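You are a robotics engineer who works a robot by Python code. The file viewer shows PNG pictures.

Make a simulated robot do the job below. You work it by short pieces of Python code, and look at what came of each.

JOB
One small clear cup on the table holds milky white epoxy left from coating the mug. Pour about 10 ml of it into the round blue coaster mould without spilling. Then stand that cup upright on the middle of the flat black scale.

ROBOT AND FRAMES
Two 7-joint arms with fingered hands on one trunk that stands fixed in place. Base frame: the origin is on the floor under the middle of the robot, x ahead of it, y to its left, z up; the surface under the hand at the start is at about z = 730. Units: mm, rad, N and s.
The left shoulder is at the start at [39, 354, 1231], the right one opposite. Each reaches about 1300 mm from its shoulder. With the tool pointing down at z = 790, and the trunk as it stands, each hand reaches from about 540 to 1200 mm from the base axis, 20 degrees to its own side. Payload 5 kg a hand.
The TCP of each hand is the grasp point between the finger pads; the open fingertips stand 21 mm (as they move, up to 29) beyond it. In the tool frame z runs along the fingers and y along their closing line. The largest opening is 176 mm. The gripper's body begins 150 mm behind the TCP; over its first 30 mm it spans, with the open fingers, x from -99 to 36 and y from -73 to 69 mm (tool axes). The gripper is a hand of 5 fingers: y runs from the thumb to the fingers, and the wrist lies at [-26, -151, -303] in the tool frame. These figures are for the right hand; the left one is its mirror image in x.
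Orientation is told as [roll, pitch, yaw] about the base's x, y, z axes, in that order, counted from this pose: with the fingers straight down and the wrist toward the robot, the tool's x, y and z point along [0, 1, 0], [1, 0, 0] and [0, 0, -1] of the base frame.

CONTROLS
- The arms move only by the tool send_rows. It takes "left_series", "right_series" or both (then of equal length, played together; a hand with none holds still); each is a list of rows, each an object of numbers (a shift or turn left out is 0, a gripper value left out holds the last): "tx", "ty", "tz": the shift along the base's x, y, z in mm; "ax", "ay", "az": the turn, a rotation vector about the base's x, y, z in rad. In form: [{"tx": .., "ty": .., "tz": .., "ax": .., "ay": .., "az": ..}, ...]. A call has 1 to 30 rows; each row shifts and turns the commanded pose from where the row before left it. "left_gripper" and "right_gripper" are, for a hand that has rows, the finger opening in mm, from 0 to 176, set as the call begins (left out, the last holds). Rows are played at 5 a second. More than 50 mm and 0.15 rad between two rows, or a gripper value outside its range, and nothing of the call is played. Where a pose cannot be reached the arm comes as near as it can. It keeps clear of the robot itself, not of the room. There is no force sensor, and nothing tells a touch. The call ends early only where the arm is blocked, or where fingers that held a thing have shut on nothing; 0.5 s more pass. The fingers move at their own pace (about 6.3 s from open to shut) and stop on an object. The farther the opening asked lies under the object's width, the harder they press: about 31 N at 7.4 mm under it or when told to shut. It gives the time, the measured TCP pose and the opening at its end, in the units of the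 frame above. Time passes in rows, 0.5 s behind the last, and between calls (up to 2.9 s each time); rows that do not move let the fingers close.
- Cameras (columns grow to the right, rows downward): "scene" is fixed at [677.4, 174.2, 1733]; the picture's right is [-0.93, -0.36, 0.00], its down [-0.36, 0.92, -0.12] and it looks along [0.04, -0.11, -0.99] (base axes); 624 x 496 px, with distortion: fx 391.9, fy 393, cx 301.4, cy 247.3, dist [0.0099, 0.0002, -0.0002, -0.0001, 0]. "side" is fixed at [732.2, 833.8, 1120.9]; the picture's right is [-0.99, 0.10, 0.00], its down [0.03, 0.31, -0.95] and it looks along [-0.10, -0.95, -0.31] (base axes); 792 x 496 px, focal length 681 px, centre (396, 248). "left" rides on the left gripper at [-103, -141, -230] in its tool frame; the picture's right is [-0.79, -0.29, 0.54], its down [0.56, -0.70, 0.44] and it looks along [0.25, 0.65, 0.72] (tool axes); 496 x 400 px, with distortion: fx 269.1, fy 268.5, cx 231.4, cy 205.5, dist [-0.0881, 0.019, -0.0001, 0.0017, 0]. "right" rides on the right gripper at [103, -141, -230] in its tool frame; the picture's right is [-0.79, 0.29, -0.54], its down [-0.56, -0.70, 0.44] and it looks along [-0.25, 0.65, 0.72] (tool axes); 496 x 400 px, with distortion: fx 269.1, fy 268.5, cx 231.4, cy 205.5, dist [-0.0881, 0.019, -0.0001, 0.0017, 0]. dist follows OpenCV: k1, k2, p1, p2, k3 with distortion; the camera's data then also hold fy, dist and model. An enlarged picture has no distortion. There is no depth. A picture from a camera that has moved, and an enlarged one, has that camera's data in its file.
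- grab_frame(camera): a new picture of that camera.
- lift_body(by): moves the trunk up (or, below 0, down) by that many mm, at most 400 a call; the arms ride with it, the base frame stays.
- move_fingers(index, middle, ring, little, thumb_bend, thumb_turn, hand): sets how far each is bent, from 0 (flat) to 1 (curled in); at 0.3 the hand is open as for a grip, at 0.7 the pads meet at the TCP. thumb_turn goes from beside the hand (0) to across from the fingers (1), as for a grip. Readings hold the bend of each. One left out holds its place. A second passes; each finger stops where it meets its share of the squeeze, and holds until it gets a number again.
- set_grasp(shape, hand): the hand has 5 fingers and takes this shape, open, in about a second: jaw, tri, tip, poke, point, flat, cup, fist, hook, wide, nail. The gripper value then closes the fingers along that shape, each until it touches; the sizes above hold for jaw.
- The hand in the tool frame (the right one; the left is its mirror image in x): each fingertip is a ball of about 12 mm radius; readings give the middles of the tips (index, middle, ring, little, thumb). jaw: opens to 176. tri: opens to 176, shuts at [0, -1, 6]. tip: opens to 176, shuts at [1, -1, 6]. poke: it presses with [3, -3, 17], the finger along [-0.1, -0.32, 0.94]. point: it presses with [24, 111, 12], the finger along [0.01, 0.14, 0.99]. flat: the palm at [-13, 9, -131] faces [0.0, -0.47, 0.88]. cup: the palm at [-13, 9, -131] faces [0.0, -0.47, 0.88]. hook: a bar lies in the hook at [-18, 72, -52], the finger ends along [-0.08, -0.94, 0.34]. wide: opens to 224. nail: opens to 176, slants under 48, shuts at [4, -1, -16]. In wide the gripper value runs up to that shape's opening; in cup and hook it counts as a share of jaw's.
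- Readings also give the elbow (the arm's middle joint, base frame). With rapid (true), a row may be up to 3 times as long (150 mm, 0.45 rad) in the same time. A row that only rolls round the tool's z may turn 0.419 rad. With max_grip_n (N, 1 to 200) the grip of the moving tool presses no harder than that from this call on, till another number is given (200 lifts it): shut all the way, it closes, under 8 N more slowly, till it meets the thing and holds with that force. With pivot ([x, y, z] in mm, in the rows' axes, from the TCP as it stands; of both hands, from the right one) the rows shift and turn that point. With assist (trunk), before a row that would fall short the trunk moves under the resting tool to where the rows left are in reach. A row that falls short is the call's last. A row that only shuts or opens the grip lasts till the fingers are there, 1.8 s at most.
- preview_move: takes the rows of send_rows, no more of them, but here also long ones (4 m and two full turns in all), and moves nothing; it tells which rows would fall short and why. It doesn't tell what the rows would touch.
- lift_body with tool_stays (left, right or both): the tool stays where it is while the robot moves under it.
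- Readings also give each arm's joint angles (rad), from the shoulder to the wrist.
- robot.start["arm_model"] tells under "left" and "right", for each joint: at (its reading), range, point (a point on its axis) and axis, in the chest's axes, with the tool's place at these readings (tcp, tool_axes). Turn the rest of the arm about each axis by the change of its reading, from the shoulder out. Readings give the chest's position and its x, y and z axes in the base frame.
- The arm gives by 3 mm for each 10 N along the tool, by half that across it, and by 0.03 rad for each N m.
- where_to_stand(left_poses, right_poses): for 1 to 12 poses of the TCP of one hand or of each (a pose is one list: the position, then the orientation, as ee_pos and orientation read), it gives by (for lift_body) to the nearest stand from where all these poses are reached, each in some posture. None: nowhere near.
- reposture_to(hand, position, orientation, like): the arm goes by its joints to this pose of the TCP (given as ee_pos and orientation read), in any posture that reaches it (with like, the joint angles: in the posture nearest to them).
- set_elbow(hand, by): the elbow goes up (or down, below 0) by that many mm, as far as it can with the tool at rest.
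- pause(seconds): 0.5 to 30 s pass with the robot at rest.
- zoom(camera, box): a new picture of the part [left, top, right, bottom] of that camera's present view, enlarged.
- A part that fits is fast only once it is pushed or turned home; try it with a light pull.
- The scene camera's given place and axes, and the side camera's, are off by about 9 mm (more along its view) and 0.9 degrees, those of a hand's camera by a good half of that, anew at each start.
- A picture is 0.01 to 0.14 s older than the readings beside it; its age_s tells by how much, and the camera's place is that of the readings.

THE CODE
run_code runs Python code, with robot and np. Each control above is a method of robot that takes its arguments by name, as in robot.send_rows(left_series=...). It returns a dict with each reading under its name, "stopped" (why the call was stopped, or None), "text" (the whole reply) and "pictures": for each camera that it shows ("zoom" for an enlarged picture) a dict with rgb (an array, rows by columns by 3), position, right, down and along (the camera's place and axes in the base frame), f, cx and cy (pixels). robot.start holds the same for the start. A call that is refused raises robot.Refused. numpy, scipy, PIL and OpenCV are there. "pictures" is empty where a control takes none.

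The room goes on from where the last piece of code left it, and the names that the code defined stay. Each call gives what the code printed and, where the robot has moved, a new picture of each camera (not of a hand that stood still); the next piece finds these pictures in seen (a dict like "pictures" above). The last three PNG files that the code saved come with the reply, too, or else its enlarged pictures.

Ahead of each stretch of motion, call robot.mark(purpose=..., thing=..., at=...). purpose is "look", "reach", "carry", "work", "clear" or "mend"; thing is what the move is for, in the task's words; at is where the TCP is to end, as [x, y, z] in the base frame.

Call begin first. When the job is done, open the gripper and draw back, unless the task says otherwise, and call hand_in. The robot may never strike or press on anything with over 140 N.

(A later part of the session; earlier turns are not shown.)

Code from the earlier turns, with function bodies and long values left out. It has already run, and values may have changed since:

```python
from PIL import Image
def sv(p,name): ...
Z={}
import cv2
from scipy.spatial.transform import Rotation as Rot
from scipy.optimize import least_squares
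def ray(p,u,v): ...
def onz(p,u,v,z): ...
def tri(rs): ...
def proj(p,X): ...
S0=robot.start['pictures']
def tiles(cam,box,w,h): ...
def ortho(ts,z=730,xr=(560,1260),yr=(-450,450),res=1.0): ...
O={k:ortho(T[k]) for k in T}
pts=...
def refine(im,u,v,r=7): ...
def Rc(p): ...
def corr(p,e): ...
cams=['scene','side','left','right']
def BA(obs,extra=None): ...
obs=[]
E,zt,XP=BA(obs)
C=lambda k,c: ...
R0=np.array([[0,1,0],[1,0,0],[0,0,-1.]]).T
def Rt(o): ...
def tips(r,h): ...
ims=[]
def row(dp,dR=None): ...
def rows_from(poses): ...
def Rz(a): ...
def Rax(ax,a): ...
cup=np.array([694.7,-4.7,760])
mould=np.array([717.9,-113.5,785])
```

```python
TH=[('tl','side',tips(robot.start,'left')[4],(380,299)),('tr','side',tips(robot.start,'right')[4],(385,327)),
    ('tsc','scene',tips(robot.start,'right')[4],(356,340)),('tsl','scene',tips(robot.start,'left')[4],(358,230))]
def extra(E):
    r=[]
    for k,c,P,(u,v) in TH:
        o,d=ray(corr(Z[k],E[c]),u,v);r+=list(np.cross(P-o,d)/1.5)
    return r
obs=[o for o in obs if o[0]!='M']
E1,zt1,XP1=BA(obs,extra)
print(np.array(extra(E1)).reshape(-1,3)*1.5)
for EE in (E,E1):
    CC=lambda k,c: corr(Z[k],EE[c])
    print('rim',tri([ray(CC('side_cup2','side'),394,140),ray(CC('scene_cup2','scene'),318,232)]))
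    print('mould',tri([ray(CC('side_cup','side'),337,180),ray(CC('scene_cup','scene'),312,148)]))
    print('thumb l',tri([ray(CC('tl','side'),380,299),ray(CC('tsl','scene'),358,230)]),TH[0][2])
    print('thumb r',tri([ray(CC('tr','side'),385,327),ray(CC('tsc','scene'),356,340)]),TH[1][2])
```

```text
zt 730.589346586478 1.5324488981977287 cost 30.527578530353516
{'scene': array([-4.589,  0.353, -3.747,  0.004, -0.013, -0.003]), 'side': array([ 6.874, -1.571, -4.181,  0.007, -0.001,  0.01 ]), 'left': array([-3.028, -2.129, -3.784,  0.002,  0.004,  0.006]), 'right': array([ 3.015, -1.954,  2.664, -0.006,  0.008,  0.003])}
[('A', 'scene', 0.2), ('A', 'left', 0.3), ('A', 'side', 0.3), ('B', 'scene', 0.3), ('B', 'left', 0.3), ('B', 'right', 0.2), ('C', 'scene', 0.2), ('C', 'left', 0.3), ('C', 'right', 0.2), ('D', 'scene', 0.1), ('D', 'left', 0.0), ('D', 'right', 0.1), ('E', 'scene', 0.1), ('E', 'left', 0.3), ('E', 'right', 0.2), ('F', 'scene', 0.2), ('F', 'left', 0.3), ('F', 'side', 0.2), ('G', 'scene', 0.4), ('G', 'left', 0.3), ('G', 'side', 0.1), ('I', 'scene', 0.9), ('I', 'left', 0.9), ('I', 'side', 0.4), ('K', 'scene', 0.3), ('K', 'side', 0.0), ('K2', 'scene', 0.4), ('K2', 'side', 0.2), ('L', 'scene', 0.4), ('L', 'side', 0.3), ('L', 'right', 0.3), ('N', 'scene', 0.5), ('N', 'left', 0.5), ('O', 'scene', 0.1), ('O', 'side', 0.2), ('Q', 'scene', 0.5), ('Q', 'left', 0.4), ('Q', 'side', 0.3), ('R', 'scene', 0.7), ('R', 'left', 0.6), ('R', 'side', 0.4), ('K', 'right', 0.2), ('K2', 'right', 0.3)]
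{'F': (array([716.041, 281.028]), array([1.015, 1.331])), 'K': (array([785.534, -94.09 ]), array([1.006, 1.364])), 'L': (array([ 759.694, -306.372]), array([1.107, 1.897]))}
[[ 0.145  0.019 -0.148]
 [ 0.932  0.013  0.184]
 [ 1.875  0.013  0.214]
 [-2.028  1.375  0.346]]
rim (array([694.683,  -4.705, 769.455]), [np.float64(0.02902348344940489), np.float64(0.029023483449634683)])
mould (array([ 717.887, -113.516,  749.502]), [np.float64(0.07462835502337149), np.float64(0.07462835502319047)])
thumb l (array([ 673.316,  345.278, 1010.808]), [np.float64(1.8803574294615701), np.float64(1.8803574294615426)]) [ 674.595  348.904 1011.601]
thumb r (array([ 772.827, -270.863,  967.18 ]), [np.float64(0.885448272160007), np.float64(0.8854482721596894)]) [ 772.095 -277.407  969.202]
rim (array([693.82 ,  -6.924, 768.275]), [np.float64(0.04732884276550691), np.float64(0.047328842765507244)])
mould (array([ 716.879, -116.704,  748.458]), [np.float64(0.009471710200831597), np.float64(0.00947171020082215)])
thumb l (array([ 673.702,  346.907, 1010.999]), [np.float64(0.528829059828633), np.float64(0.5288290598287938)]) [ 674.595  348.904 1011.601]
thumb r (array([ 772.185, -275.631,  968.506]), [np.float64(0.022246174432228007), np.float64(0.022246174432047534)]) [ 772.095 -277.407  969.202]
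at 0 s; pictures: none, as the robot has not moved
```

```python
E=E1;zt=zt1;XP=XP1
qs=C('side_cup2','side');qc=C('scene_cup2','scene')
cxy=np.array([693.8,-7.0])
def circ(c,r,R=np.eye(3),n=200):
    t=np.linspace(0,2*np.pi,n);return np.array(c)+r*(np.outer(np.cos(t),R[:,0])+np.outer(np.sin(t),R[:,1]))
def fitcirc(q,uv,z0,r0):
    def res(x):
        return [np.linalg.norm(onz(q,u,v,x[0])[:2]-cxy)-x[1] for u,v in uv]
    s=least_squares(res,[z0,r0]);return s.x,s.fun
im=np.array(qs['rgb'],'uint8')[40:460,190:600]
im=cv2.resize(im,None,fx=2.5,fy=2.5,interpolation=cv2.INTER_CUBIC)
Image.fromarray(im).save('c1.png')
print('liq',fitcirc(qs,[(263,251),(534,249),(398,304.5),(320,296),(470,295),(330,203),(480,206)],752,19))
print('rim out',fitcirc(qs,[(218,148),(570,133),(394,69),(394,212)],768,24))
print('bottom out',fitcirc(qs,[(292,390),(513,385),(402,432)],731,15))
print('liq bottom',fitcirc(qs,[(298,385),(508,382),(402,424.5)],731,15))
print('scene liq r',[np.linalg.norm(onz(qc,u,v,751.5)[:2]-cxy) for u,v in [(220,246),(408,246),(314,154),(314,338)]])
print('scene rim r',[np.linalg.norm(onz(qc,u,v,768.3)[:2]-cxy) for u,v in [(197,232),(440,232),(318,112),(318,353)]])
qm=C('scene_cup','scene')
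print('mould r',[np.linalg.norm(onz(qm,u,v,748.5)[:2]-[716.9,-116.7]) for u,v in [(218,148),(407,148),(312,55),(224,148),(401,148)]])
qsc=C('scene_scale','scene');qss=C('side_scale','side')
for a,b in [((448,259),(589,170)),((485,273),(653,167)),((449,367),(677,249)),((412,353),(608,254))]:
    print('disp',tri([ray(qsc,*a),ray(qss,*b)]))
```

```text
liq (array([751.651,  19.051]), array([-0.16 ,  0.3  , -0.049, -0.383,  0.371,  0.45 , -0.529]))
rim out (array([768.465,  25.21 ]), array([-0.614, -0.48 ,  0.529,  0.565]))
bottom out (array([730.738,  15.69 ]), array([-0.227,  0.244, -0.017]))
liq bottom (array([731.515,  14.929]), array([-0.336,  0.377, -0.041]))
scene liq r [np.float64(19.159629641453392), np.float64(19.22659859290106), np.float64(19.206971150552892), np.float64(18.934828051424898)]
scene rim r [np.float64(24.39090673484162), np.float64(24.395237392511376), np.float64(24.494812057166467), np.float64(24.64482614975034)]
mould r [np.float64(48.84215221721633), np.float64(49.32050725962364), np.float64(50.00818987889464), np.float64(45.72220616179886), np.float64(46.207899761028756)]
disp (array([655.442, 129.49 , 749.609]), [np.float64(0.10294721232293022), np.float64(0.10294721232278155)])
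disp (array([631.676, 129.104, 749.099]), [np.float64(0.14927866906127368), np.float64(0.14927866906125523)])
disp (array([631.512, 189.388, 749.301]), [np.float64(0.07380257138079457), np.float64(0.07380257138086357)])
disp (array([655.209, 189.816, 749.278]), [np.float64(0.14017474180968192), np.float64(0.14017474180958747)])
at 0 s; pictures: c1.png
```

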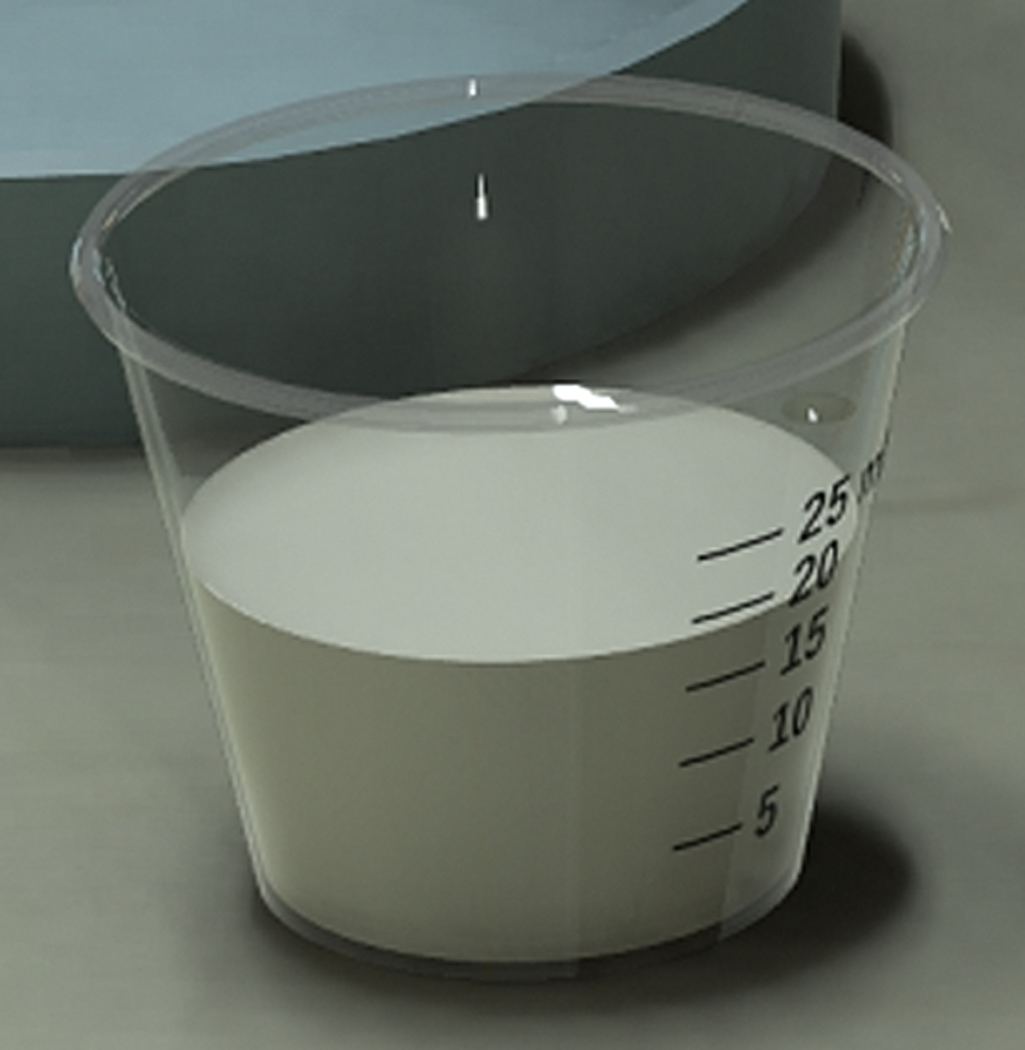

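```python
RB,RTOP,H=15.0,22.8,37.3
g=np.arange(-23,23,.25)+.125;zz=np.arange(0,H,.25)+.125
GX,GY,GZ=np.meshgrid(g,g,zz,indexing='ij');m=(GX**2+GY**2)<=(RB+(RTOP-RB)*GZ/H)**2
PX,PZ=GX[m],GZ[m];dv=.25**3/1000
def Vrem(deg,head=0):
    a=np.radians(deg);return ((PZ-H)*np.cos(a)-(PX-RTOP)*np.sin(a)<head).sum()*dv
for a in [0,30,35,40,42,44,46,48,50,52,54,56,58,60,62,64,66]: print(a,[round(float(Vrem(a,h)),1) for h in (0,1,2,3)])
# scale edges
ed=[onz(qsc,u,v,748.5) for u,v in [(152,195),(363,127),(483,324),(267,390)]]
print(ed)
```

```text
0 [42.4, 42.8, 42.8, 42.8]
30 [24.3, 25.8, 27.3, 28.8]
35 [21.2, 22.7, 24.3, 25.8]
40 [18.0, 19.5, 21.0, 22.6]
42 [16.6, 18.2, 19.7, 21.3]
44 [15.2, 16.8, 18.3, 19.9]
46 [13.8, 15.3, 16.9, 18.5]
48 [12.4, 13.9, 15.5, 17.1]
50 [11.0, 12.5, 14.1, 15.6]
52 [9.8, 11.2, 12.7, 14.2]
54 [8.6, 9.9, 11.4, 12.8]
56 [7.4, 8.7, 10.1, 11.5]
58 [6.4, 7.6, 8.9, 10.3]
60 [5.4, 6.6, 7.8, 9.2]
62 [4.5, 5.6, 6.8, 8.1]
64 [3.6, 4.7, 5.8, 7.0]
66 [2.9, 3.8, 4.9, 6.1]
[array([836.885, 159.465, 748.5  ]), array([732.678,  73.578, 748.5  ]), array([621.645, 158.039, 748.5  ]), array([727.841, 242.286, 748.5  ])]
at 0 s; pictures: none, as the robot has not moved
```

```python
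q1=corr(S0['scene'],E['scene']);q2=C('f1','side')
print('mug end',tri([ray(q1,283,141),ray(q2,412,380)]))
print('handle',tri([ray(q1,264,95),ray(q2,338,290)]))
print('mug top',tri([ray(q1,256,131),ray(q2,330,320)]))
robot.mark(purpose='reach',thing='small clear cup of milky white epoxy',at=[694,-7,762])
r=robot.set_grasp(shape='tri',hand='right')
print(r['text'])
```

```text
mug end (array([ 854.052, -123.869,  897.386]), [np.float64(1.4733342707041552), np.float64(1.473334270704242)])
handle (array([ 914.21 , -180.836,  958.063]), [np.float64(3.3448657054081705), np.float64(3.3448657054080404)])
mug top (array([ 905.511, -105.255,  948.217]), [np.float64(0.6289328887794274), np.float64(0.6289328887792904)])
time_s: 0.9
left_ee_pos: [775.7, 349.1, 1014.5]
left_orientation: [0.001, 0.003, 0.001]
left_finger_gap: 175.9
left_shape: jaw
left_bend: [0.3, 0.3, 0.3, 0.3, 0.3, 0.97]
left_fingertips: [[-10.9, 100.1, 5.9], [19.7, 100.2, 6.6], [47.8, 101.3, -0.4], [75.0, 97.8, -32.3], [0.2, -100.6, 4.5]]
left_joint angles: [0.911, 0.414, -0.267, 2.016, 0.497, -2.033, 0.452]
left_elbow: [406.3, 544.7, 946.3]
right_ee_pos: [872.9, -276.9, 973.4]
right_orientation: [-0.004, 0.002, -0.002]
right_finger_gap: 174.2
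right_shape: tri
right_bend: [0.31, 0.3, 0.92, 0.93, 0.31, 0.97]
right_fingertips: [[15.8, 99.0, 6.1], [-14.6, 99.7, 7.4], [-44.0, -12.8, -89.1], [-64.3, -15.7, -98.7], [-0.6, -101.2, 4.2]]
right_joint angles: [1.014, 0.377, -0.494, 1.759, 0.471, -1.815, 0.543]
right_elbow: [440.4, -522.1, 978.3]
trunk travel left (down, up): [-390.0, 411.0]
chest position: [36.1, -0.2, 1232.7]
chest axes: [[0.996, -0.0002, -0.0898], [0.0002, 1.0, 0.0], [0.0898, 0.0, 0.996]]
at 1 s; pictures: scene, side
```

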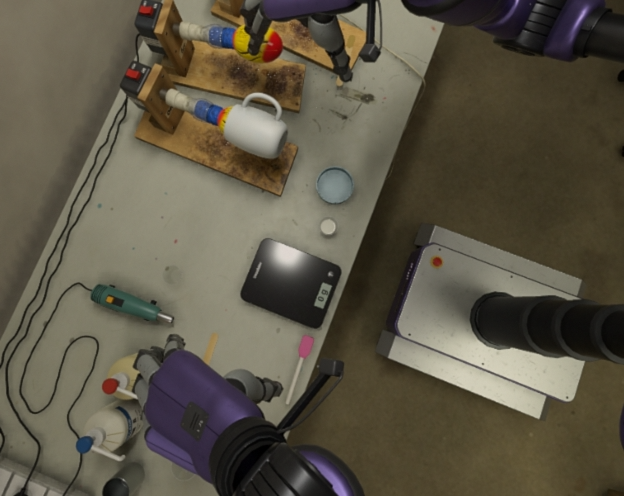

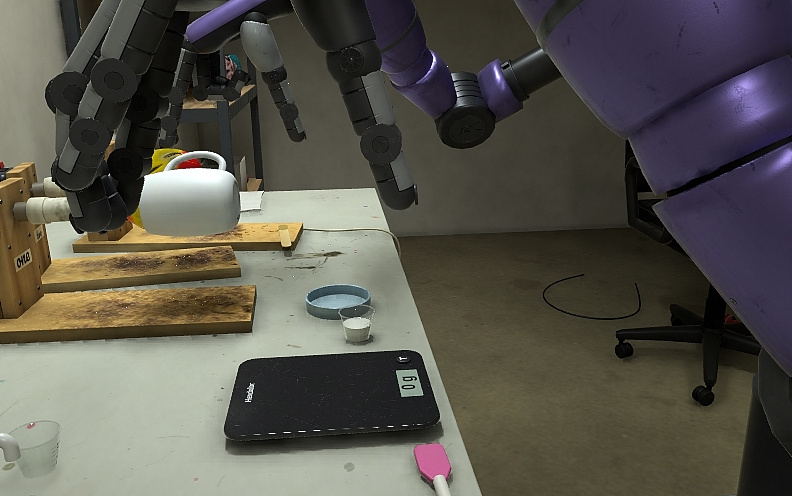

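```python
YAW=np.radians(35);RG=Rz(YAW)@R0
def bez(P,s):
    P=[np.array(p,float) for p in P]
    while len(P)>1: P=[a*(1-s)+b*s for a,b in zip(P[:-1],P[1:])]
    return P[0]
def ease(n): 
    t=np.linspace(0,1,n+1);return t*t*(3-2*t)
def slerp(A,B,s): return Rot.from_rotvec(Rot.from_matrix(B@A.T).as_rotvec()*s).as_matrix()@A
cmd=(np.array([873.2,-276.9,973.4]),Rt([-0.002,0.001,-0.001]))
P=[cmd[0],(710,-275,1005),(694,-25,950),(693.0,-7.6,812)]
ps=[(bez(P,s),slerp(cmd[1],RG,s)) for s in ease(20)]
def segd(p,a,b):
    a=np.array(a,float);b=np.array(b,float);t=np.clip((p-a)@(b-a)/((b-a)@(b-a)),0,1);return np.linalg.norm(p-a-t*(b-a))
for i,(p,R) in enumerate(ps):
    y=max(48,100-14*0.2*max(0,i-2))
    t=[p+R@np.array([x,y,10]) for x in(-15,15)]
    print(i,p,round(min(segd(a,(885,-122,900),(1100,-125,900))-52-13 for a in t)),round(min(segd(a,(890,-185,950),(950,-185,950))-15-13 for a in t)))
rows=rows_from(ps)
print(robot.preview_move(right_series=rows)['text'])
```

```text
0 [ 873.2 -276.9  973.4] 88 54
1 [ 869.674 -276.82   974.074] 87 52
2 [ 859.835 -276.167  975.851] 87 49
3 [ 845.057 -273.915  978.201] 84 45
4 [ 826.909 -268.798  980.453] 79 38
5 [ 806.977 -259.672  981.883] 70 28
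6 [ 786.717 -245.787  981.792] 56 16
7 [ 767.354 -226.961  979.567] 44 19
8 [ 749.811 -203.637  974.736] 34 32
9 [ 734.689 -176.845  967.009] 32 47
10 [ 722.275 -148.062  956.3  ] 33 72
11 [ 712.58  -119.02   942.748] 38 101
12 [705.397 -91.469 926.719] 52 131
13 [700.374 -66.949 908.798] 71 159
14 [697.08  -46.587 889.77 ] 90 185
15 [695.072 -30.959 870.595] 107 207
16 [693.947 -20.035 852.359] 123 225
17 [693.378 -13.239 836.231] 135 239
18 [693.122  -9.598 823.397] 144 249
19 [693.024  -8.015 814.988] 150 255
20 [693.   -7.6 812. ] 152 257
every row is in reach
right fingertips at the last pose, as now bent (base frame): [[764.0, 63.0, 806.0], [782.0, 39.0, 805.0], [706.0, -50.0, 901.0], [715.0, -68.0, 911.0], [609.0, -64.0, 808.0]]
at 1 s; pictures: scene, side
```

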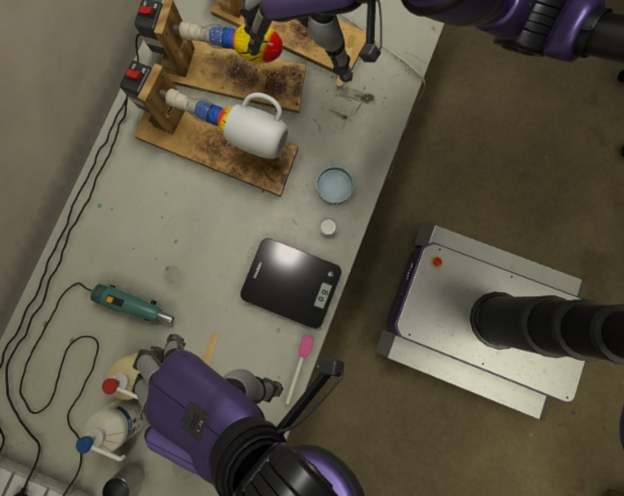

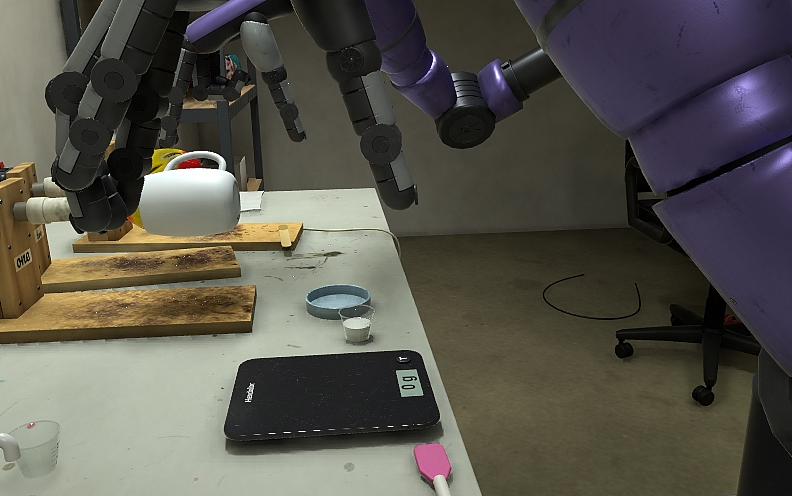

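```python
P=[cmd[0],(680,-285,1055),(690,-20,975),(693.0,-7.6,812)]
ps=[(bez(P,s),slerp(cmd[1],RG,s)) for s in ease(21)]
cl=[]
for i,(p,R) in enumerate(ps):
    y=max(48,100-14*0.2*max(0,i-2))
    t=[p+R@np.array([x,y,14]) for x in(-15,15)]
    cl.append(min(min(segd(a,(885,-122,900),(1100,-125,900))-52-13,segd(a,(890,-185,950),(950,-185,950))-15-13) for a in t))
print(min(cl))
def go(ps,**kw):
    global cmd,r
    r=robot.send_rows(right_series=rows_from(ps),**kw)
    cmd=ps[-1]
    print('stopped',r['stopped']);print('\n'.join(l for l in r['text'].split('\n') if not l.startswith('left_')))
    return r
pv=robot.preview_move(right_series=rows_from(ps))['text'];print(pv)
if min(cl)>35 and pv.startswith('every'):
    go(ps,right_gripper=68)
```

```text
34.757188590941986
every row is in reach
right fingertips at the last pose, as now bent (base frame): [[764.0, 63.0, 806.0], [782.0, 39.0, 805.0], [706.0, -50.0, 901.0], [715.0, -68.0, 911.0], [609.0, -64.0, 808.0]]
at 1 s; pictures: scene, side
```

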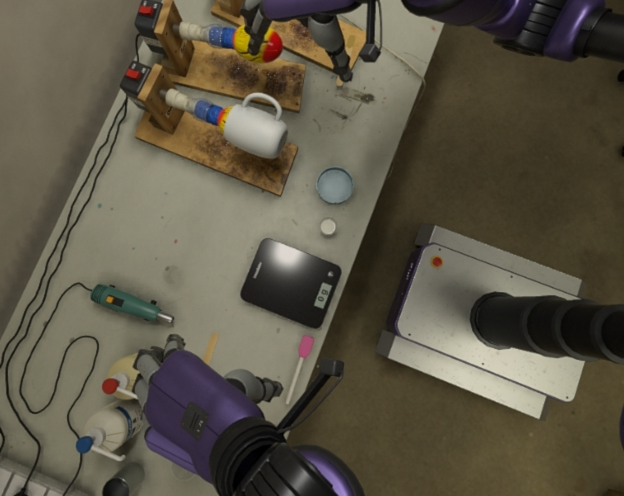

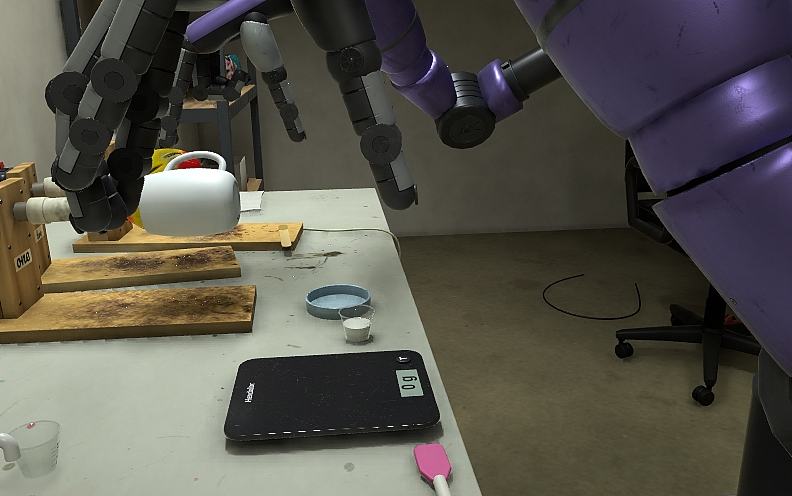

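```python
robot.mark(purpose='reach',thing='small clear cup of milky white epoxy',at=[693,-8,765])
go(ps,right_gripper=68)
def zm(cam,P,half,name,gam=.8):
    p=robot.grab_frame(camera=cam)['pictures'][cam]
    q=corr(p,E[cam]);u,v=proj(q,P)[0];s=half*q['f']/((np.array(P)-q['position'])@q['along'])
    h,w=p['rgb'].shape[:2]
    box=[int(max(0,u-s*w/h)),int(max(0,v-s)),int(min(w,u+s*w/h)),int(min(h,v+s))]
    z=robot.zoom(camera=cam,box=box)['pictures']['zoom'];Z[name]=z
    im=(255*(np.array(z['rgb'])/255.)**gam).astype('uint8');Image.fromarray(im).save(name+'.png')
    return corr(z,E[cam]),im.copy()
def draw(im,q,P,col=(255,0,0),step=4):
    for u,v in proj(q,P)[::step]:
        cv2.circle(im,(int(u),int(v)),1,col,-1)
def drawtips(im,q,r):
    for P in tips(r,'right')[[0,1,4]]:
        u,v=proj(q,P)[0];rr=12.5*q['f']/((P-q['position'])@q['along']);cv2.circle(im,(int(u),int(v)),int(rr),(0,255,0),1)
for cam,n in [('side','a_side'),('right','a_right')]:
    q,im=zm(cam,[694,-7,780],65,n)
    draw(im,q,circ([693.8,-7,768.4],24.5));draw(im,q,circ([693.8,-7,751.7],19.2));drawtips(im,q,r)
    Image.fromarray(im).save(n+'.png')
ra=r
```

```text
stopped None
time_s: 6.2
right_ee_pos: [692.4, -6.3, 810.8]
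right_orientation: [0.005, 0.0, 0.61]
right_finger_gap: 68.1
right_shape: tri
right_bend: [0.55, 0.55, 0.95, 0.96, 0.54, 1.0]
right_fingertips: [[15.5, 46.9, 6.7], [-15.0, 45.7, 6.8], [-43.7, -12.5, -97.7], [-62.7, -13.5, -108.2], [0.3, -48.3, 4.6]]
right_joint angles: [0.956, 0.386, -1.007, 1.977, 0.641, -1.477, 0.6]
right_elbow: [417.1, -513.7, 944.1]
right joints allow a turn about the tool's z of: [0.873, -3.491]
trunk travel left (down, up): [-390.0, 411.0]
chest position: [36.0, -0.1, 1232.8]
chest axes: [[0.996, -0.0002, -0.0897], [0.0002, 1.0, -0.0001], [0.0897, 0.0, 0.996]]
at 6 s; pictures: scene, right, side, a_side.png, a_right.png
```

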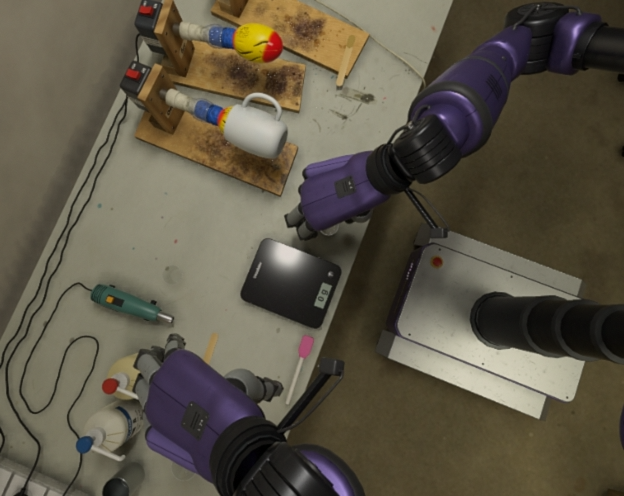

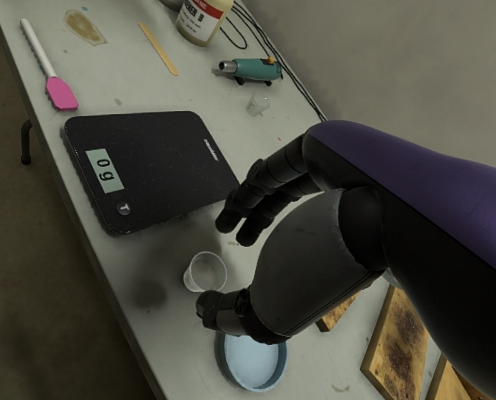

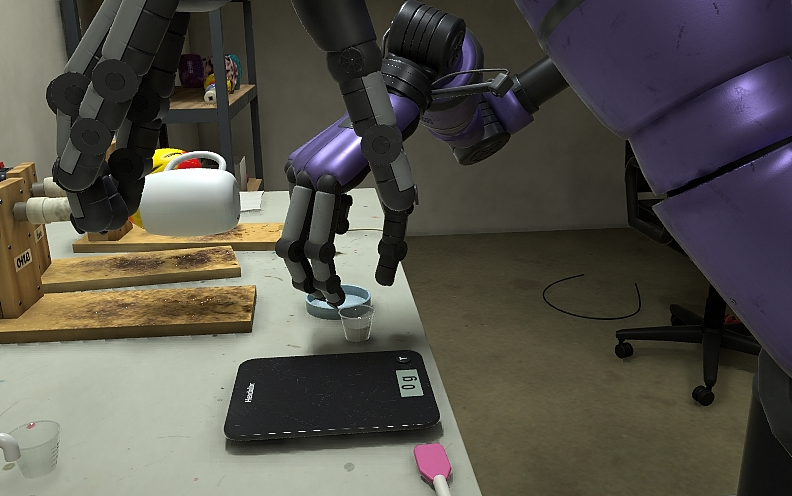

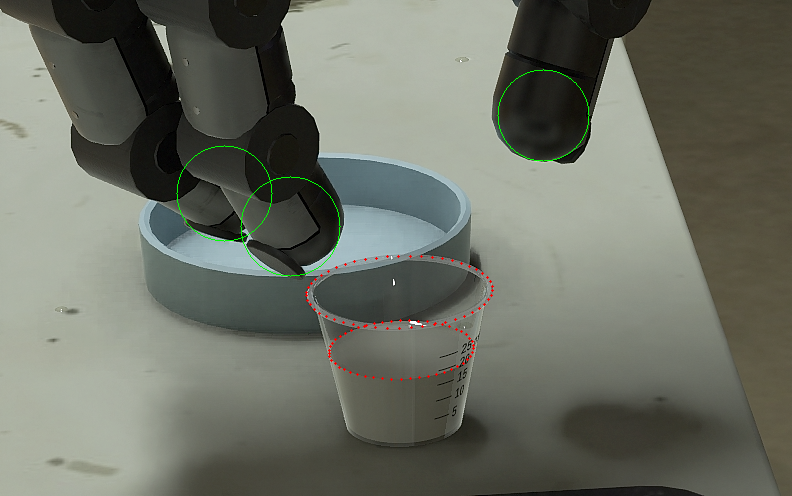

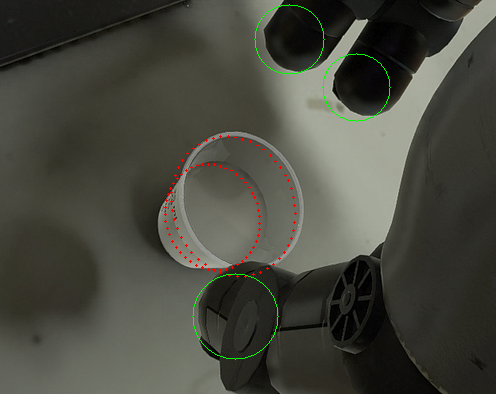

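```python
q,im=zm('right',[690,180,745],130,'a_sc')
DC=np.array([[655.44,129.49,749.3],[631.68,129.1,749.3],[631.5,189.39,749.3],[655.2,189.8,749.3]])
print(proj(q,DC),proj(q,np.r_[XP['F'],zt]))
Image.fromarray(cv2.resize(im,None,fx=2,fy=2,interpolation=cv2.INTER_CUBIC)).save('a_sc.png')
im=(255*(np.array(Z['a_right']['rgb'])/255.)**.6).astype('uint8')
Image.fromarray(cv2.resize(im,None,fx=2,fy=2,interpolation=cv2.INTER_CUBIC)).save('a_r2.png')
q=C('a_right','right');print(proj(q,[693.8,-7,768.4]),proj(q,tips(ra,'right')))
q,im=zm('right',[717,-117,745],70,'a_m')
draw(im,q,circ([716.9,-116.7,748.5],49.1));print(proj(q,[716.9,-116.7,748.5]))
Image.fromarray(cv2.resize(im,None,fx=2,fy=2,interpolation=cv2.INTER_CUBIC)).save('a_m.png')
```

```text
[[248.215 273.873]
 [211.175 282.995]
 [171.648 201.904]
 [209.463 197.002]] [[235.208 108.545]]
[[235.849 203.982]] [[289.878  39.263]
 [356.503  87.497]
 [637.684 186.844]
 [728.309 217.807]
 [235.613 316.643]]
[[252.009 198.25 ]]
at 6 s; pictures: a_sc.png, a_r2.png, a_m.png
```

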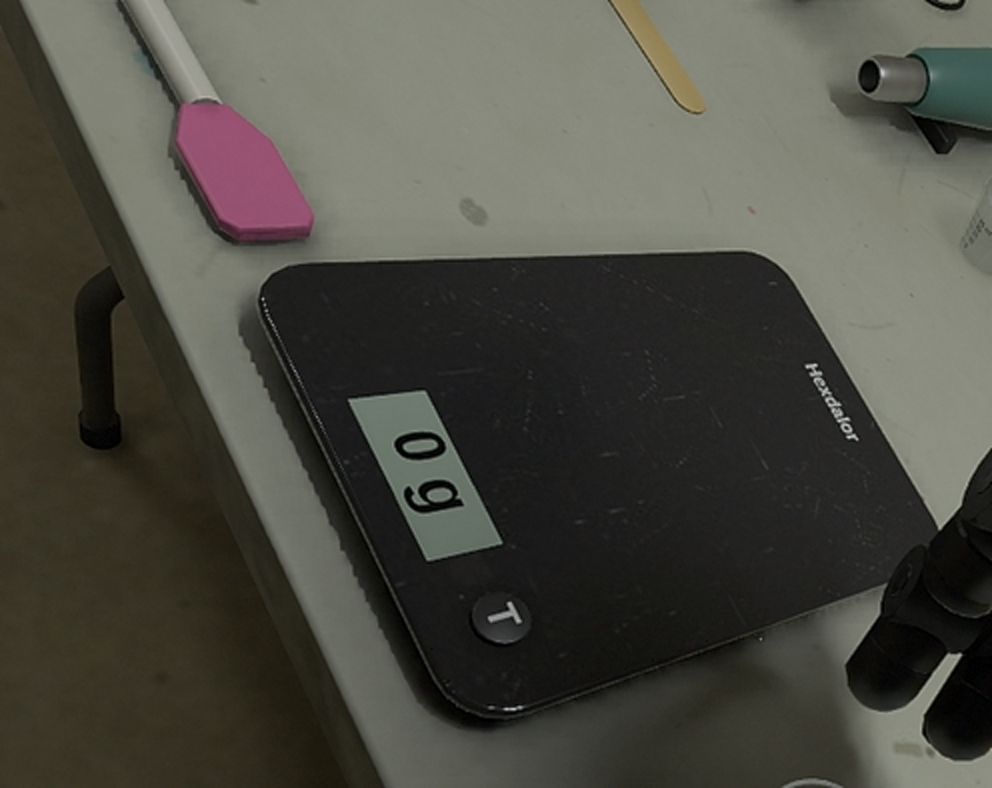

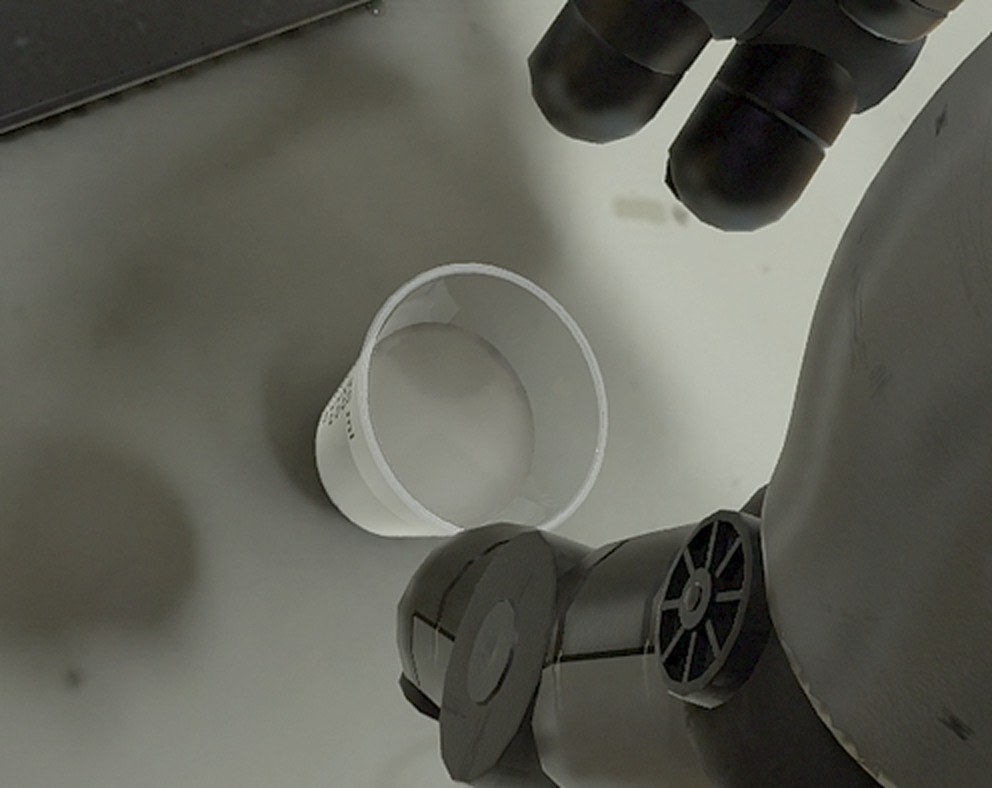

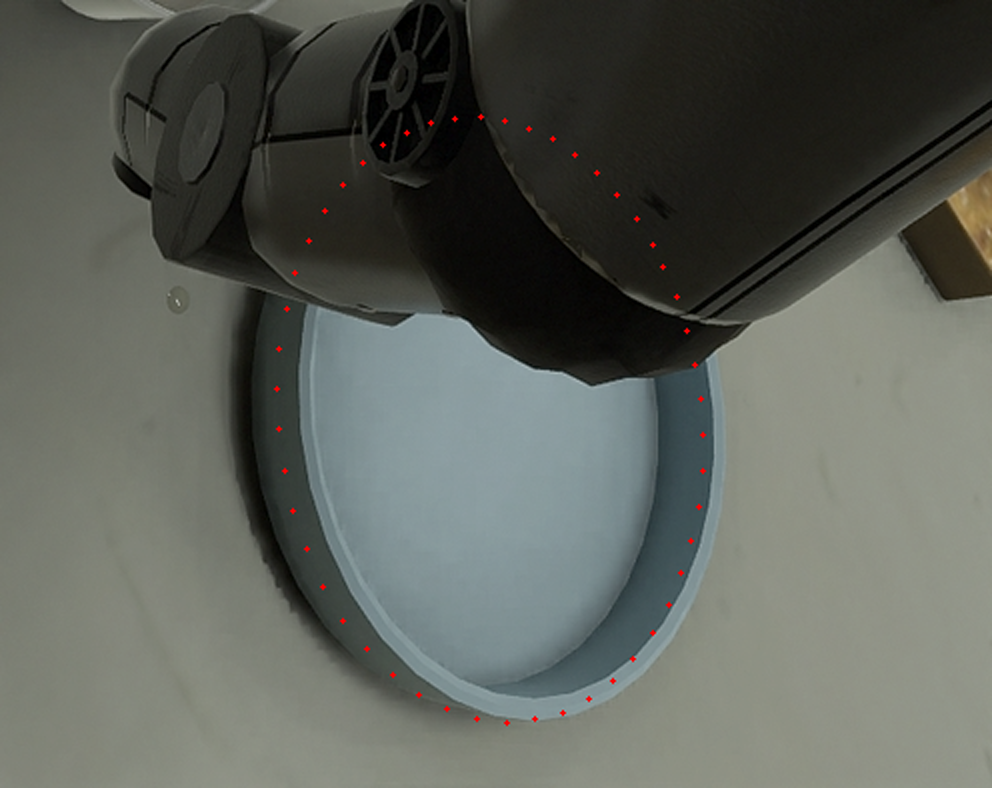

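```python
ta=tips(ra,'right')
TH2=[('a_right','right',ta[0],(298,36.5),.7),('a_right','right',ta[1],(368,80.5),.7),('a_right','right',ta[4],(244,308),1.),('a_side','side',ta[4],(541,115),1.),('a_side','side',ta[0],(294,226),1.)]
MP=[[('side_cup2','side',394,139),('scene_cup2','scene',318.5,232.5),('a_right','right',243.5,199.5)],
    [('side_cup','side',337,178),('scene_cup','scene',312,148),('a_m','right',262.5,195.5)],
    [('scene_scale','scene',448,259),('side_scale','side',589,170),('a_sc','right',251.5,272)],
    [('scene_scale','scene',485,273),('side_scale','side',653,167),('a_sc','right',213.5,281)],
    [('scene_scale','scene',449,367),('side_scale','side',677,249),('a_sc','right',173.7,199.3)],
    [('scene_scale','scene',412,353),('side_scale','side',608,254),('a_sc','right',212.3,195)]]
def extra2(E):
    r=extra(E)
    for k,c,P,(u,v),s in TH2:
        o,d=ray(corr(Z[k],E[c]),u,v);r+=list(np.cross(P-o,d)/s)
    for m_ in MP:
        rs=[ray(corr(Z[k],E[c]),u,v) for k,c,u,v in m_];X,_=tri(rs)
        for o,d in rs: r+=list(np.cross(X-o,d)/.5)
    return r
obs2=obs+[('F','right',Z['a_sc'],ray(Z['a_sc'],236.5,106)[1])]
E,zt,XP=BA(obs2,extra2)
print(np.array(extra2(E)).reshape(-1,3)[:9])
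PP=[tri([ray(corr(Z[k],E[c]),u,v) for k,c,u,v in m_]) for m_ in MP]
for p in PP: print(p[0],np.array(p[1]))
```

```text
zt 730.9048591223543 0.6084003426786955 cost 41.33103988702895
{'scene': array([-3.824, -3.954, -1.427, -0.001, -0.013, -0.003]), 'side': array([ 7.441, -1.92 , -2.858,  0.006, -0.002,  0.01 ]), 'left': array([-2.634, -2.121, -3.42 ,  0.001,  0.004,  0.007]), 'right': array([ 0.667,  0.73 ,  4.803, -0.003,  0.006,  0.006])}
[('A', 'scene', 0.1), ('A', 'left', 0.3), ('A', 'side', 0.3), ('B', 'scene', 0.3), ('B', 'left', 0.3), ('B', 'right', 0.2), ('C', 'scene', 0.2), ('C', 'left', 0.4), ('C', 'right', 0.1), ('D', 'scene', 0.1), ('D', 'left', 0.1), ('D', 'right', 0.0), ('E', 'scene', 0.1), ('E', 'left', 0.3), ('E', 'right', 0.2), ('F', 'scene', 0.2), ('F', 'left', 0.2), ('F', 'side', 0.3), ('G', 'scene', 0.4), ('G', 'left', 0.3), ('G', 'side', 0.2), ('I', 'scene', 0.9), ('I', 'left', 0.8), ('I', 'side', 0.4), ('K', 'scene', 0.2), ('K', 'side', 0.0), ('K2', 'scene', 0.4), ('K2', 'side', 0.2), ('L', 'scene', 0.7), ('L', 'side', 0.2), ('L', 'right', 0.6), ('N', 'scene', 0.5), ('N', 'left', 0.5), ('O', 'scene', 0.1), ('O', 'side', 0.3), ('Q', 'scene', 0.5), ('Q', 'left', 0.4), ('Q', 'side', 0.3), ('R', 'scene', 0.7), ('R', 'left', 0.6), ('R', 'side', 0.5), ('K', 'right', 0.2), ('K2', 'right', 0.4), ('F', 'right', 0.3)]
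{'F': (array([715.579, 281.222]), array([0.67 , 0.772])), 'K': (array([785.075, -92.89 ]), array([0.565, 0.585])), 'L': (array([ 759.328, -303.59 ]), array([0.585, 0.669]))}
[[ 0.173  0.061 -0.342]
 [ 1.046  0.056 -0.084]
 [ 2.095  0.143  0.162]
 [-2.224  0.901  0.244]
 [-0.631  0.454 -0.471]
 [ 0.378 -1.937  0.256]
 [ 1.256 -0.212  0.742]
 [ 0.043 -0.177  0.476]
 [ 0.001  0.412 -1.036]]
[693.581  -6.375 768.53 ] [0.112 0.083 0.157]
[ 716.64  -115.69   749.307] [0.121 0.299 0.368]
[655.268 129.439 749.525] [0.263 0.072 0.249]
[631.442 129.24  749.111] [0.069 0.162 0.138]
[631.276 189.506 749.477] [0.051 0.065 0.106]
[655.044 189.757 749.343] [0.217 0.016 0.216]
at 6 s; pictures: none, as the robot has not moved
```

```python
g_=robot.grab_frame(camera='right');print(g_['text']);print(g_.keys())
print(g_['pictures']['right']['position'],ra['pictures']['right']['position'] if 'right' in ra['pictures'] else None,Z['a_right']['position'],Z['a_sc']['position'])
```

```text
taken
dict_keys(['stopped', 'text', 'taken', 'pictures'])
[ 516.8   -3.8 1042.1] None [ 516.8   -3.8 1042.1] [ 516.8   -3.8 1042.1]
at 6 s; pictures: none, as the robot has not moved
```

```python
robot.mark(purpose='reach',thing='small clear cup of milky white epoxy',at=[693,-7.4,760.5])
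tg=np.array([693.2,-7.4,760.5])
ps=[(cmd[0]*(1-s)+tg*s,RG) for s in ease(7)]
go(ps)
CUP0=np.array([693.6,-6.4,730.9])
for cam,n in [('side','b_side'),('right','b_right')]:
    q,im=zm(cam,[694,-7,758],55,n,.7)
    draw(im,q,circ(CUP0+[0,0,37.7],24.5));drawtips(im,q,r)
    Image.fromarray(im).save(n+'.png')
print((CUP0-r['right_ee_pos'])@Rt(r['right_orientation']))
```

```text
stopped None
time_s: 7.9
right_ee_pos: [692.4, -8.0, 760.8]
right_orientation: [0.004, 0.001, 0.608]
right_finger_gap: 68.1
right_shape: tri
right_bend: [0.55, 0.55, 0.95, 0.96, 0.54, 1.0]
right_fingertips: [[15.5, 46.9, 6.7], [-15.0, 45.7, 6.8], [-43.7, -12.5, -97.7], [-62.7, -13.5, -108.2], [0.3, -48.3, 4.6]]
right_joint angles: [0.895, 0.396, -1.035, 1.943, 0.586, -1.401, 0.583]
right_elbow: [396.7, -517.1, 924.3]
right joints allow a turn about the tool's z of: [1.047, -3.491]
trunk travel left (down, up): [-390.0, 411.0]
chest position: [36.2, -0.2, 1232.8]
chest axes: [[0.996, -0.0001, -0.0898], [0.0001, 1.0, 0.0], [0.0898, 0.0, 0.996]]
[ 0.508  1.929 29.9  ]
at 8 s; pictures: scene, right, side, b_side.png, b_right.png
```

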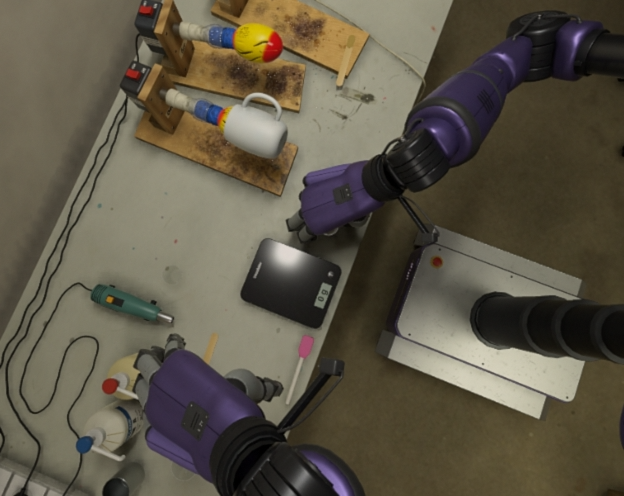

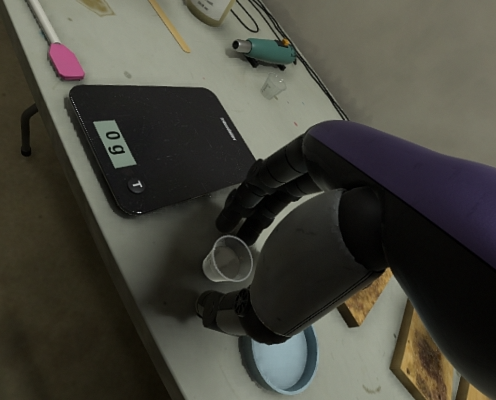

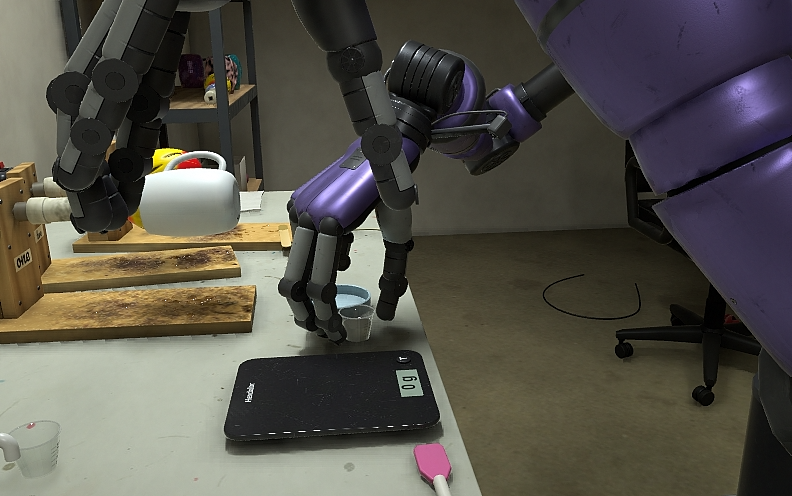

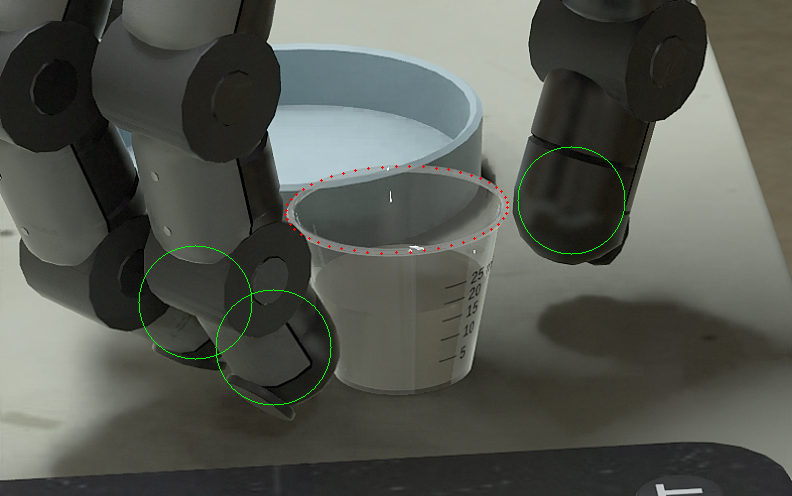

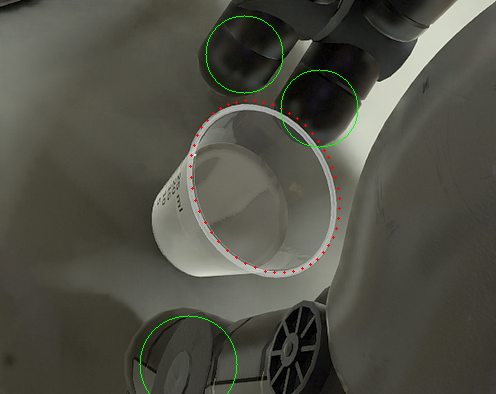

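```python
go([cmd,cmd,cmd],right_gripper=0,max_grip_n=5)
for cam,n in [('side','c_side'),('right','c_right')]:
    q,im=zm(cam,[694,-7,755],45,n,.7)
    draw(im,q,circ(CUP0+[0,0,37.7],24.5));draw(im,q,circ(CUP0,15.6));drawtips(im,q,r)
    Image.fromarray(im).save(n+'.png')
print((CUP0-r['right_ee_pos'])@Rt(r['right_orientation']))
```

```text
stopped None
time_s: 10.4
right_ee_pos: [692.5, -8.0, 761.3]
right_orientation: [0.004, 0.0, 0.608]
right_finger_gap: 32.0
right_shape: tri
right_bend: [0.64, 0.64, 0.99, 1.0, 0.61, 1.0]
right_fingertips: [[16.1, 25.0, 7.6], [-15.2, 26.1, 6.3], [-42.9, -11.3, -105.7], [-64.1, -12.6, -115.9], [0.1, -32.8, 4.5]]
right_joint angles: [0.895, 0.396, -1.035, 1.944, 0.585, -1.401, 0.585]
right_elbow: [396.7, -517.1, 924.3]
right joints allow a turn about the tool's z of: [1.047, -3.491]
trunk travel left (down, up): [-390.0, 411.0]
chest position: [36.1, -0.2, 1232.8]
chest axes: [[0.996, -0.0001, -0.0897], [0.0001, 1.0, -0.0001], [0.0897, 0.0, 0.996]]
[ 0.563  1.817 30.402]
at 10 s; pictures: scene, right, side, c_side.png, c_right.png
```

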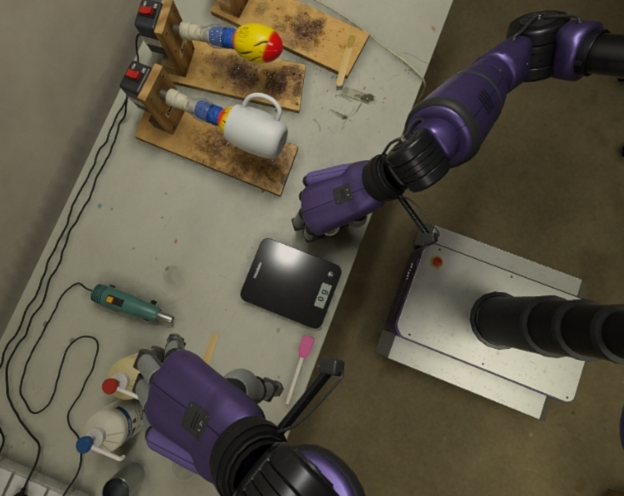

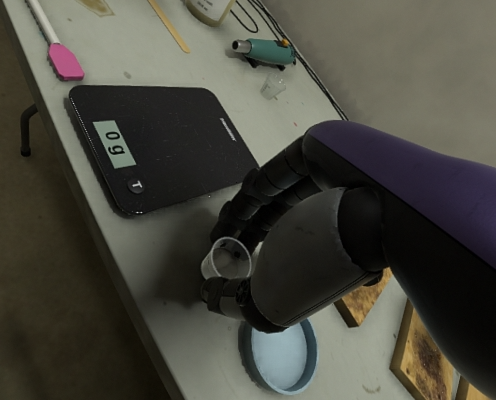

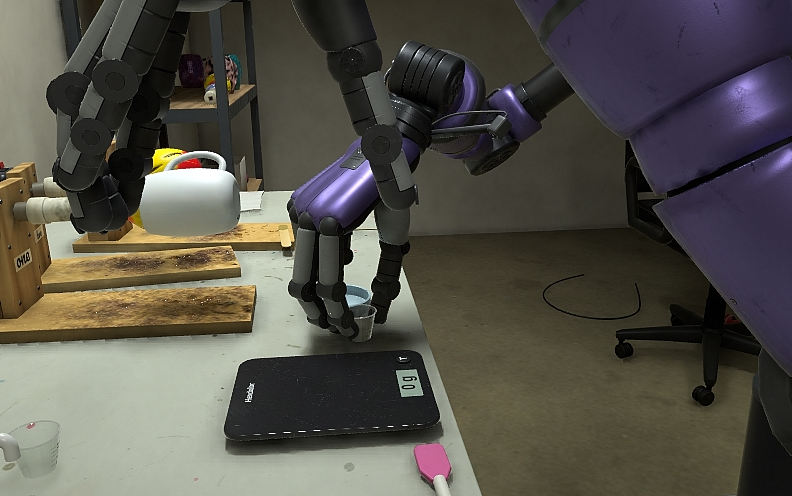

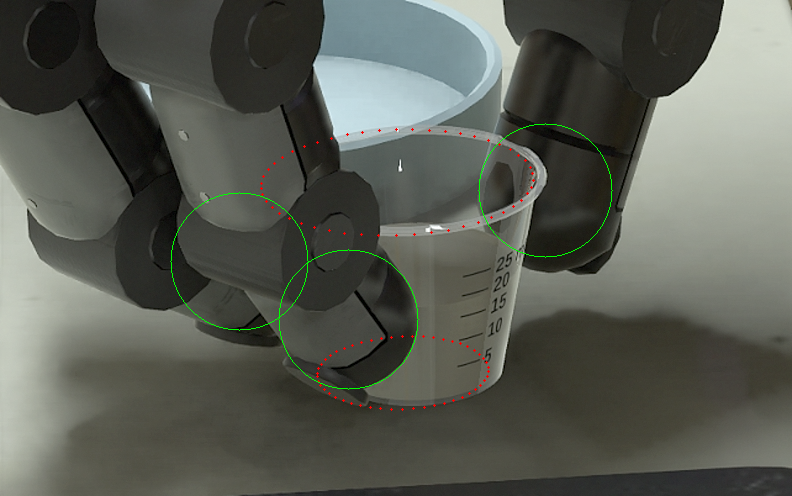

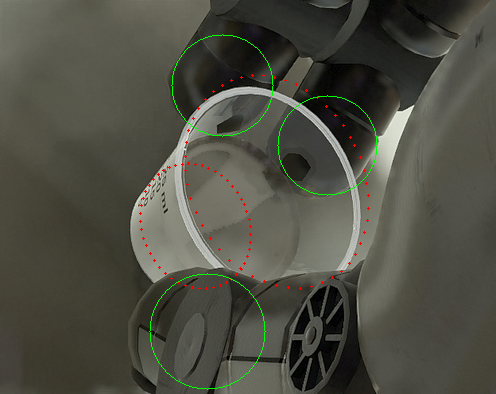

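```python
MOULD=np.array([716.6,-115.7]);D=RG[:,0].copy();AX=np.cross([0,0,1],D)
LIP=np.array([24.5,-1,-7.5])
def pourpose(deg,zl,off=-6):
    R=Rax(AX,np.radians(deg))@RG
    return (np.r_[MOULD,zl]+off*D-R@LIP,R)
robot.mark(purpose='carry',thing='small clear cup of milky white epoxy',at=[float(a) for a in pourpose(0,808)[0]])
ps=[(cmd[0]+s*np.array([2,-6,38.]),RG) for s in ease(7)]
go(ps)
def cupP(r,pt): return np.array(r['right_ee_pos'])+Rt(r['right_orientation'])@np.array(pt)
def look(tag,half=45):
    R=Rt(r['right_orientation'])
    for cam in ['side','right']:
        n=tag+'_'+cam
        q,im=zm(cam,cupP(r,[0,0,8]),half,n,.7)
        draw(im,q,circ(cupP(r,[.5,-1,-7.4]),24.5,R),step=6);draw(im,q,circ(cupP(r,[.5,-1,30.3]),15.6,R),step=8)
        Image.fromarray(im).save(n+'.png')
look('d')
```

```text
stopped None
time_s: 12.2
right_ee_pos: [694.3, -12.9, 796.8]
right_orientation: [0.002, 0.0, 0.608]
right_finger_gap: 32.0
right_shape: tri
right_bend: [0.64, 0.64, 1.0, 1.0, 0.61, 1.0]
right_fingertips: [[16.1, 25.0, 7.6], [-15.2, 26.1, 6.3], [-43.7, -8.4, -110.8], [-63.9, -10.5, -121.0], [0.1, -32.8, 4.5]]
right_joint angles: [0.941, 0.401, -1.014, 1.97, 0.634, -1.45, 0.593]
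right_elbow: [411.1, -519.6, 938.8]
right joints allow a turn about the tool's z of: [0.873, -3.491]
trunk travel left (down, up): [-390.0, 411.0]
chest position: [36.1, -0.1, 1232.8]
chest axes: [[0.996, -0.0001, -0.0898], [0.0001, 1.0, -0.0001], [0.0898, 0.0001, 0.996]]
at 12 s; pictures: scene, right, side, d_side.png, d_right.png
```

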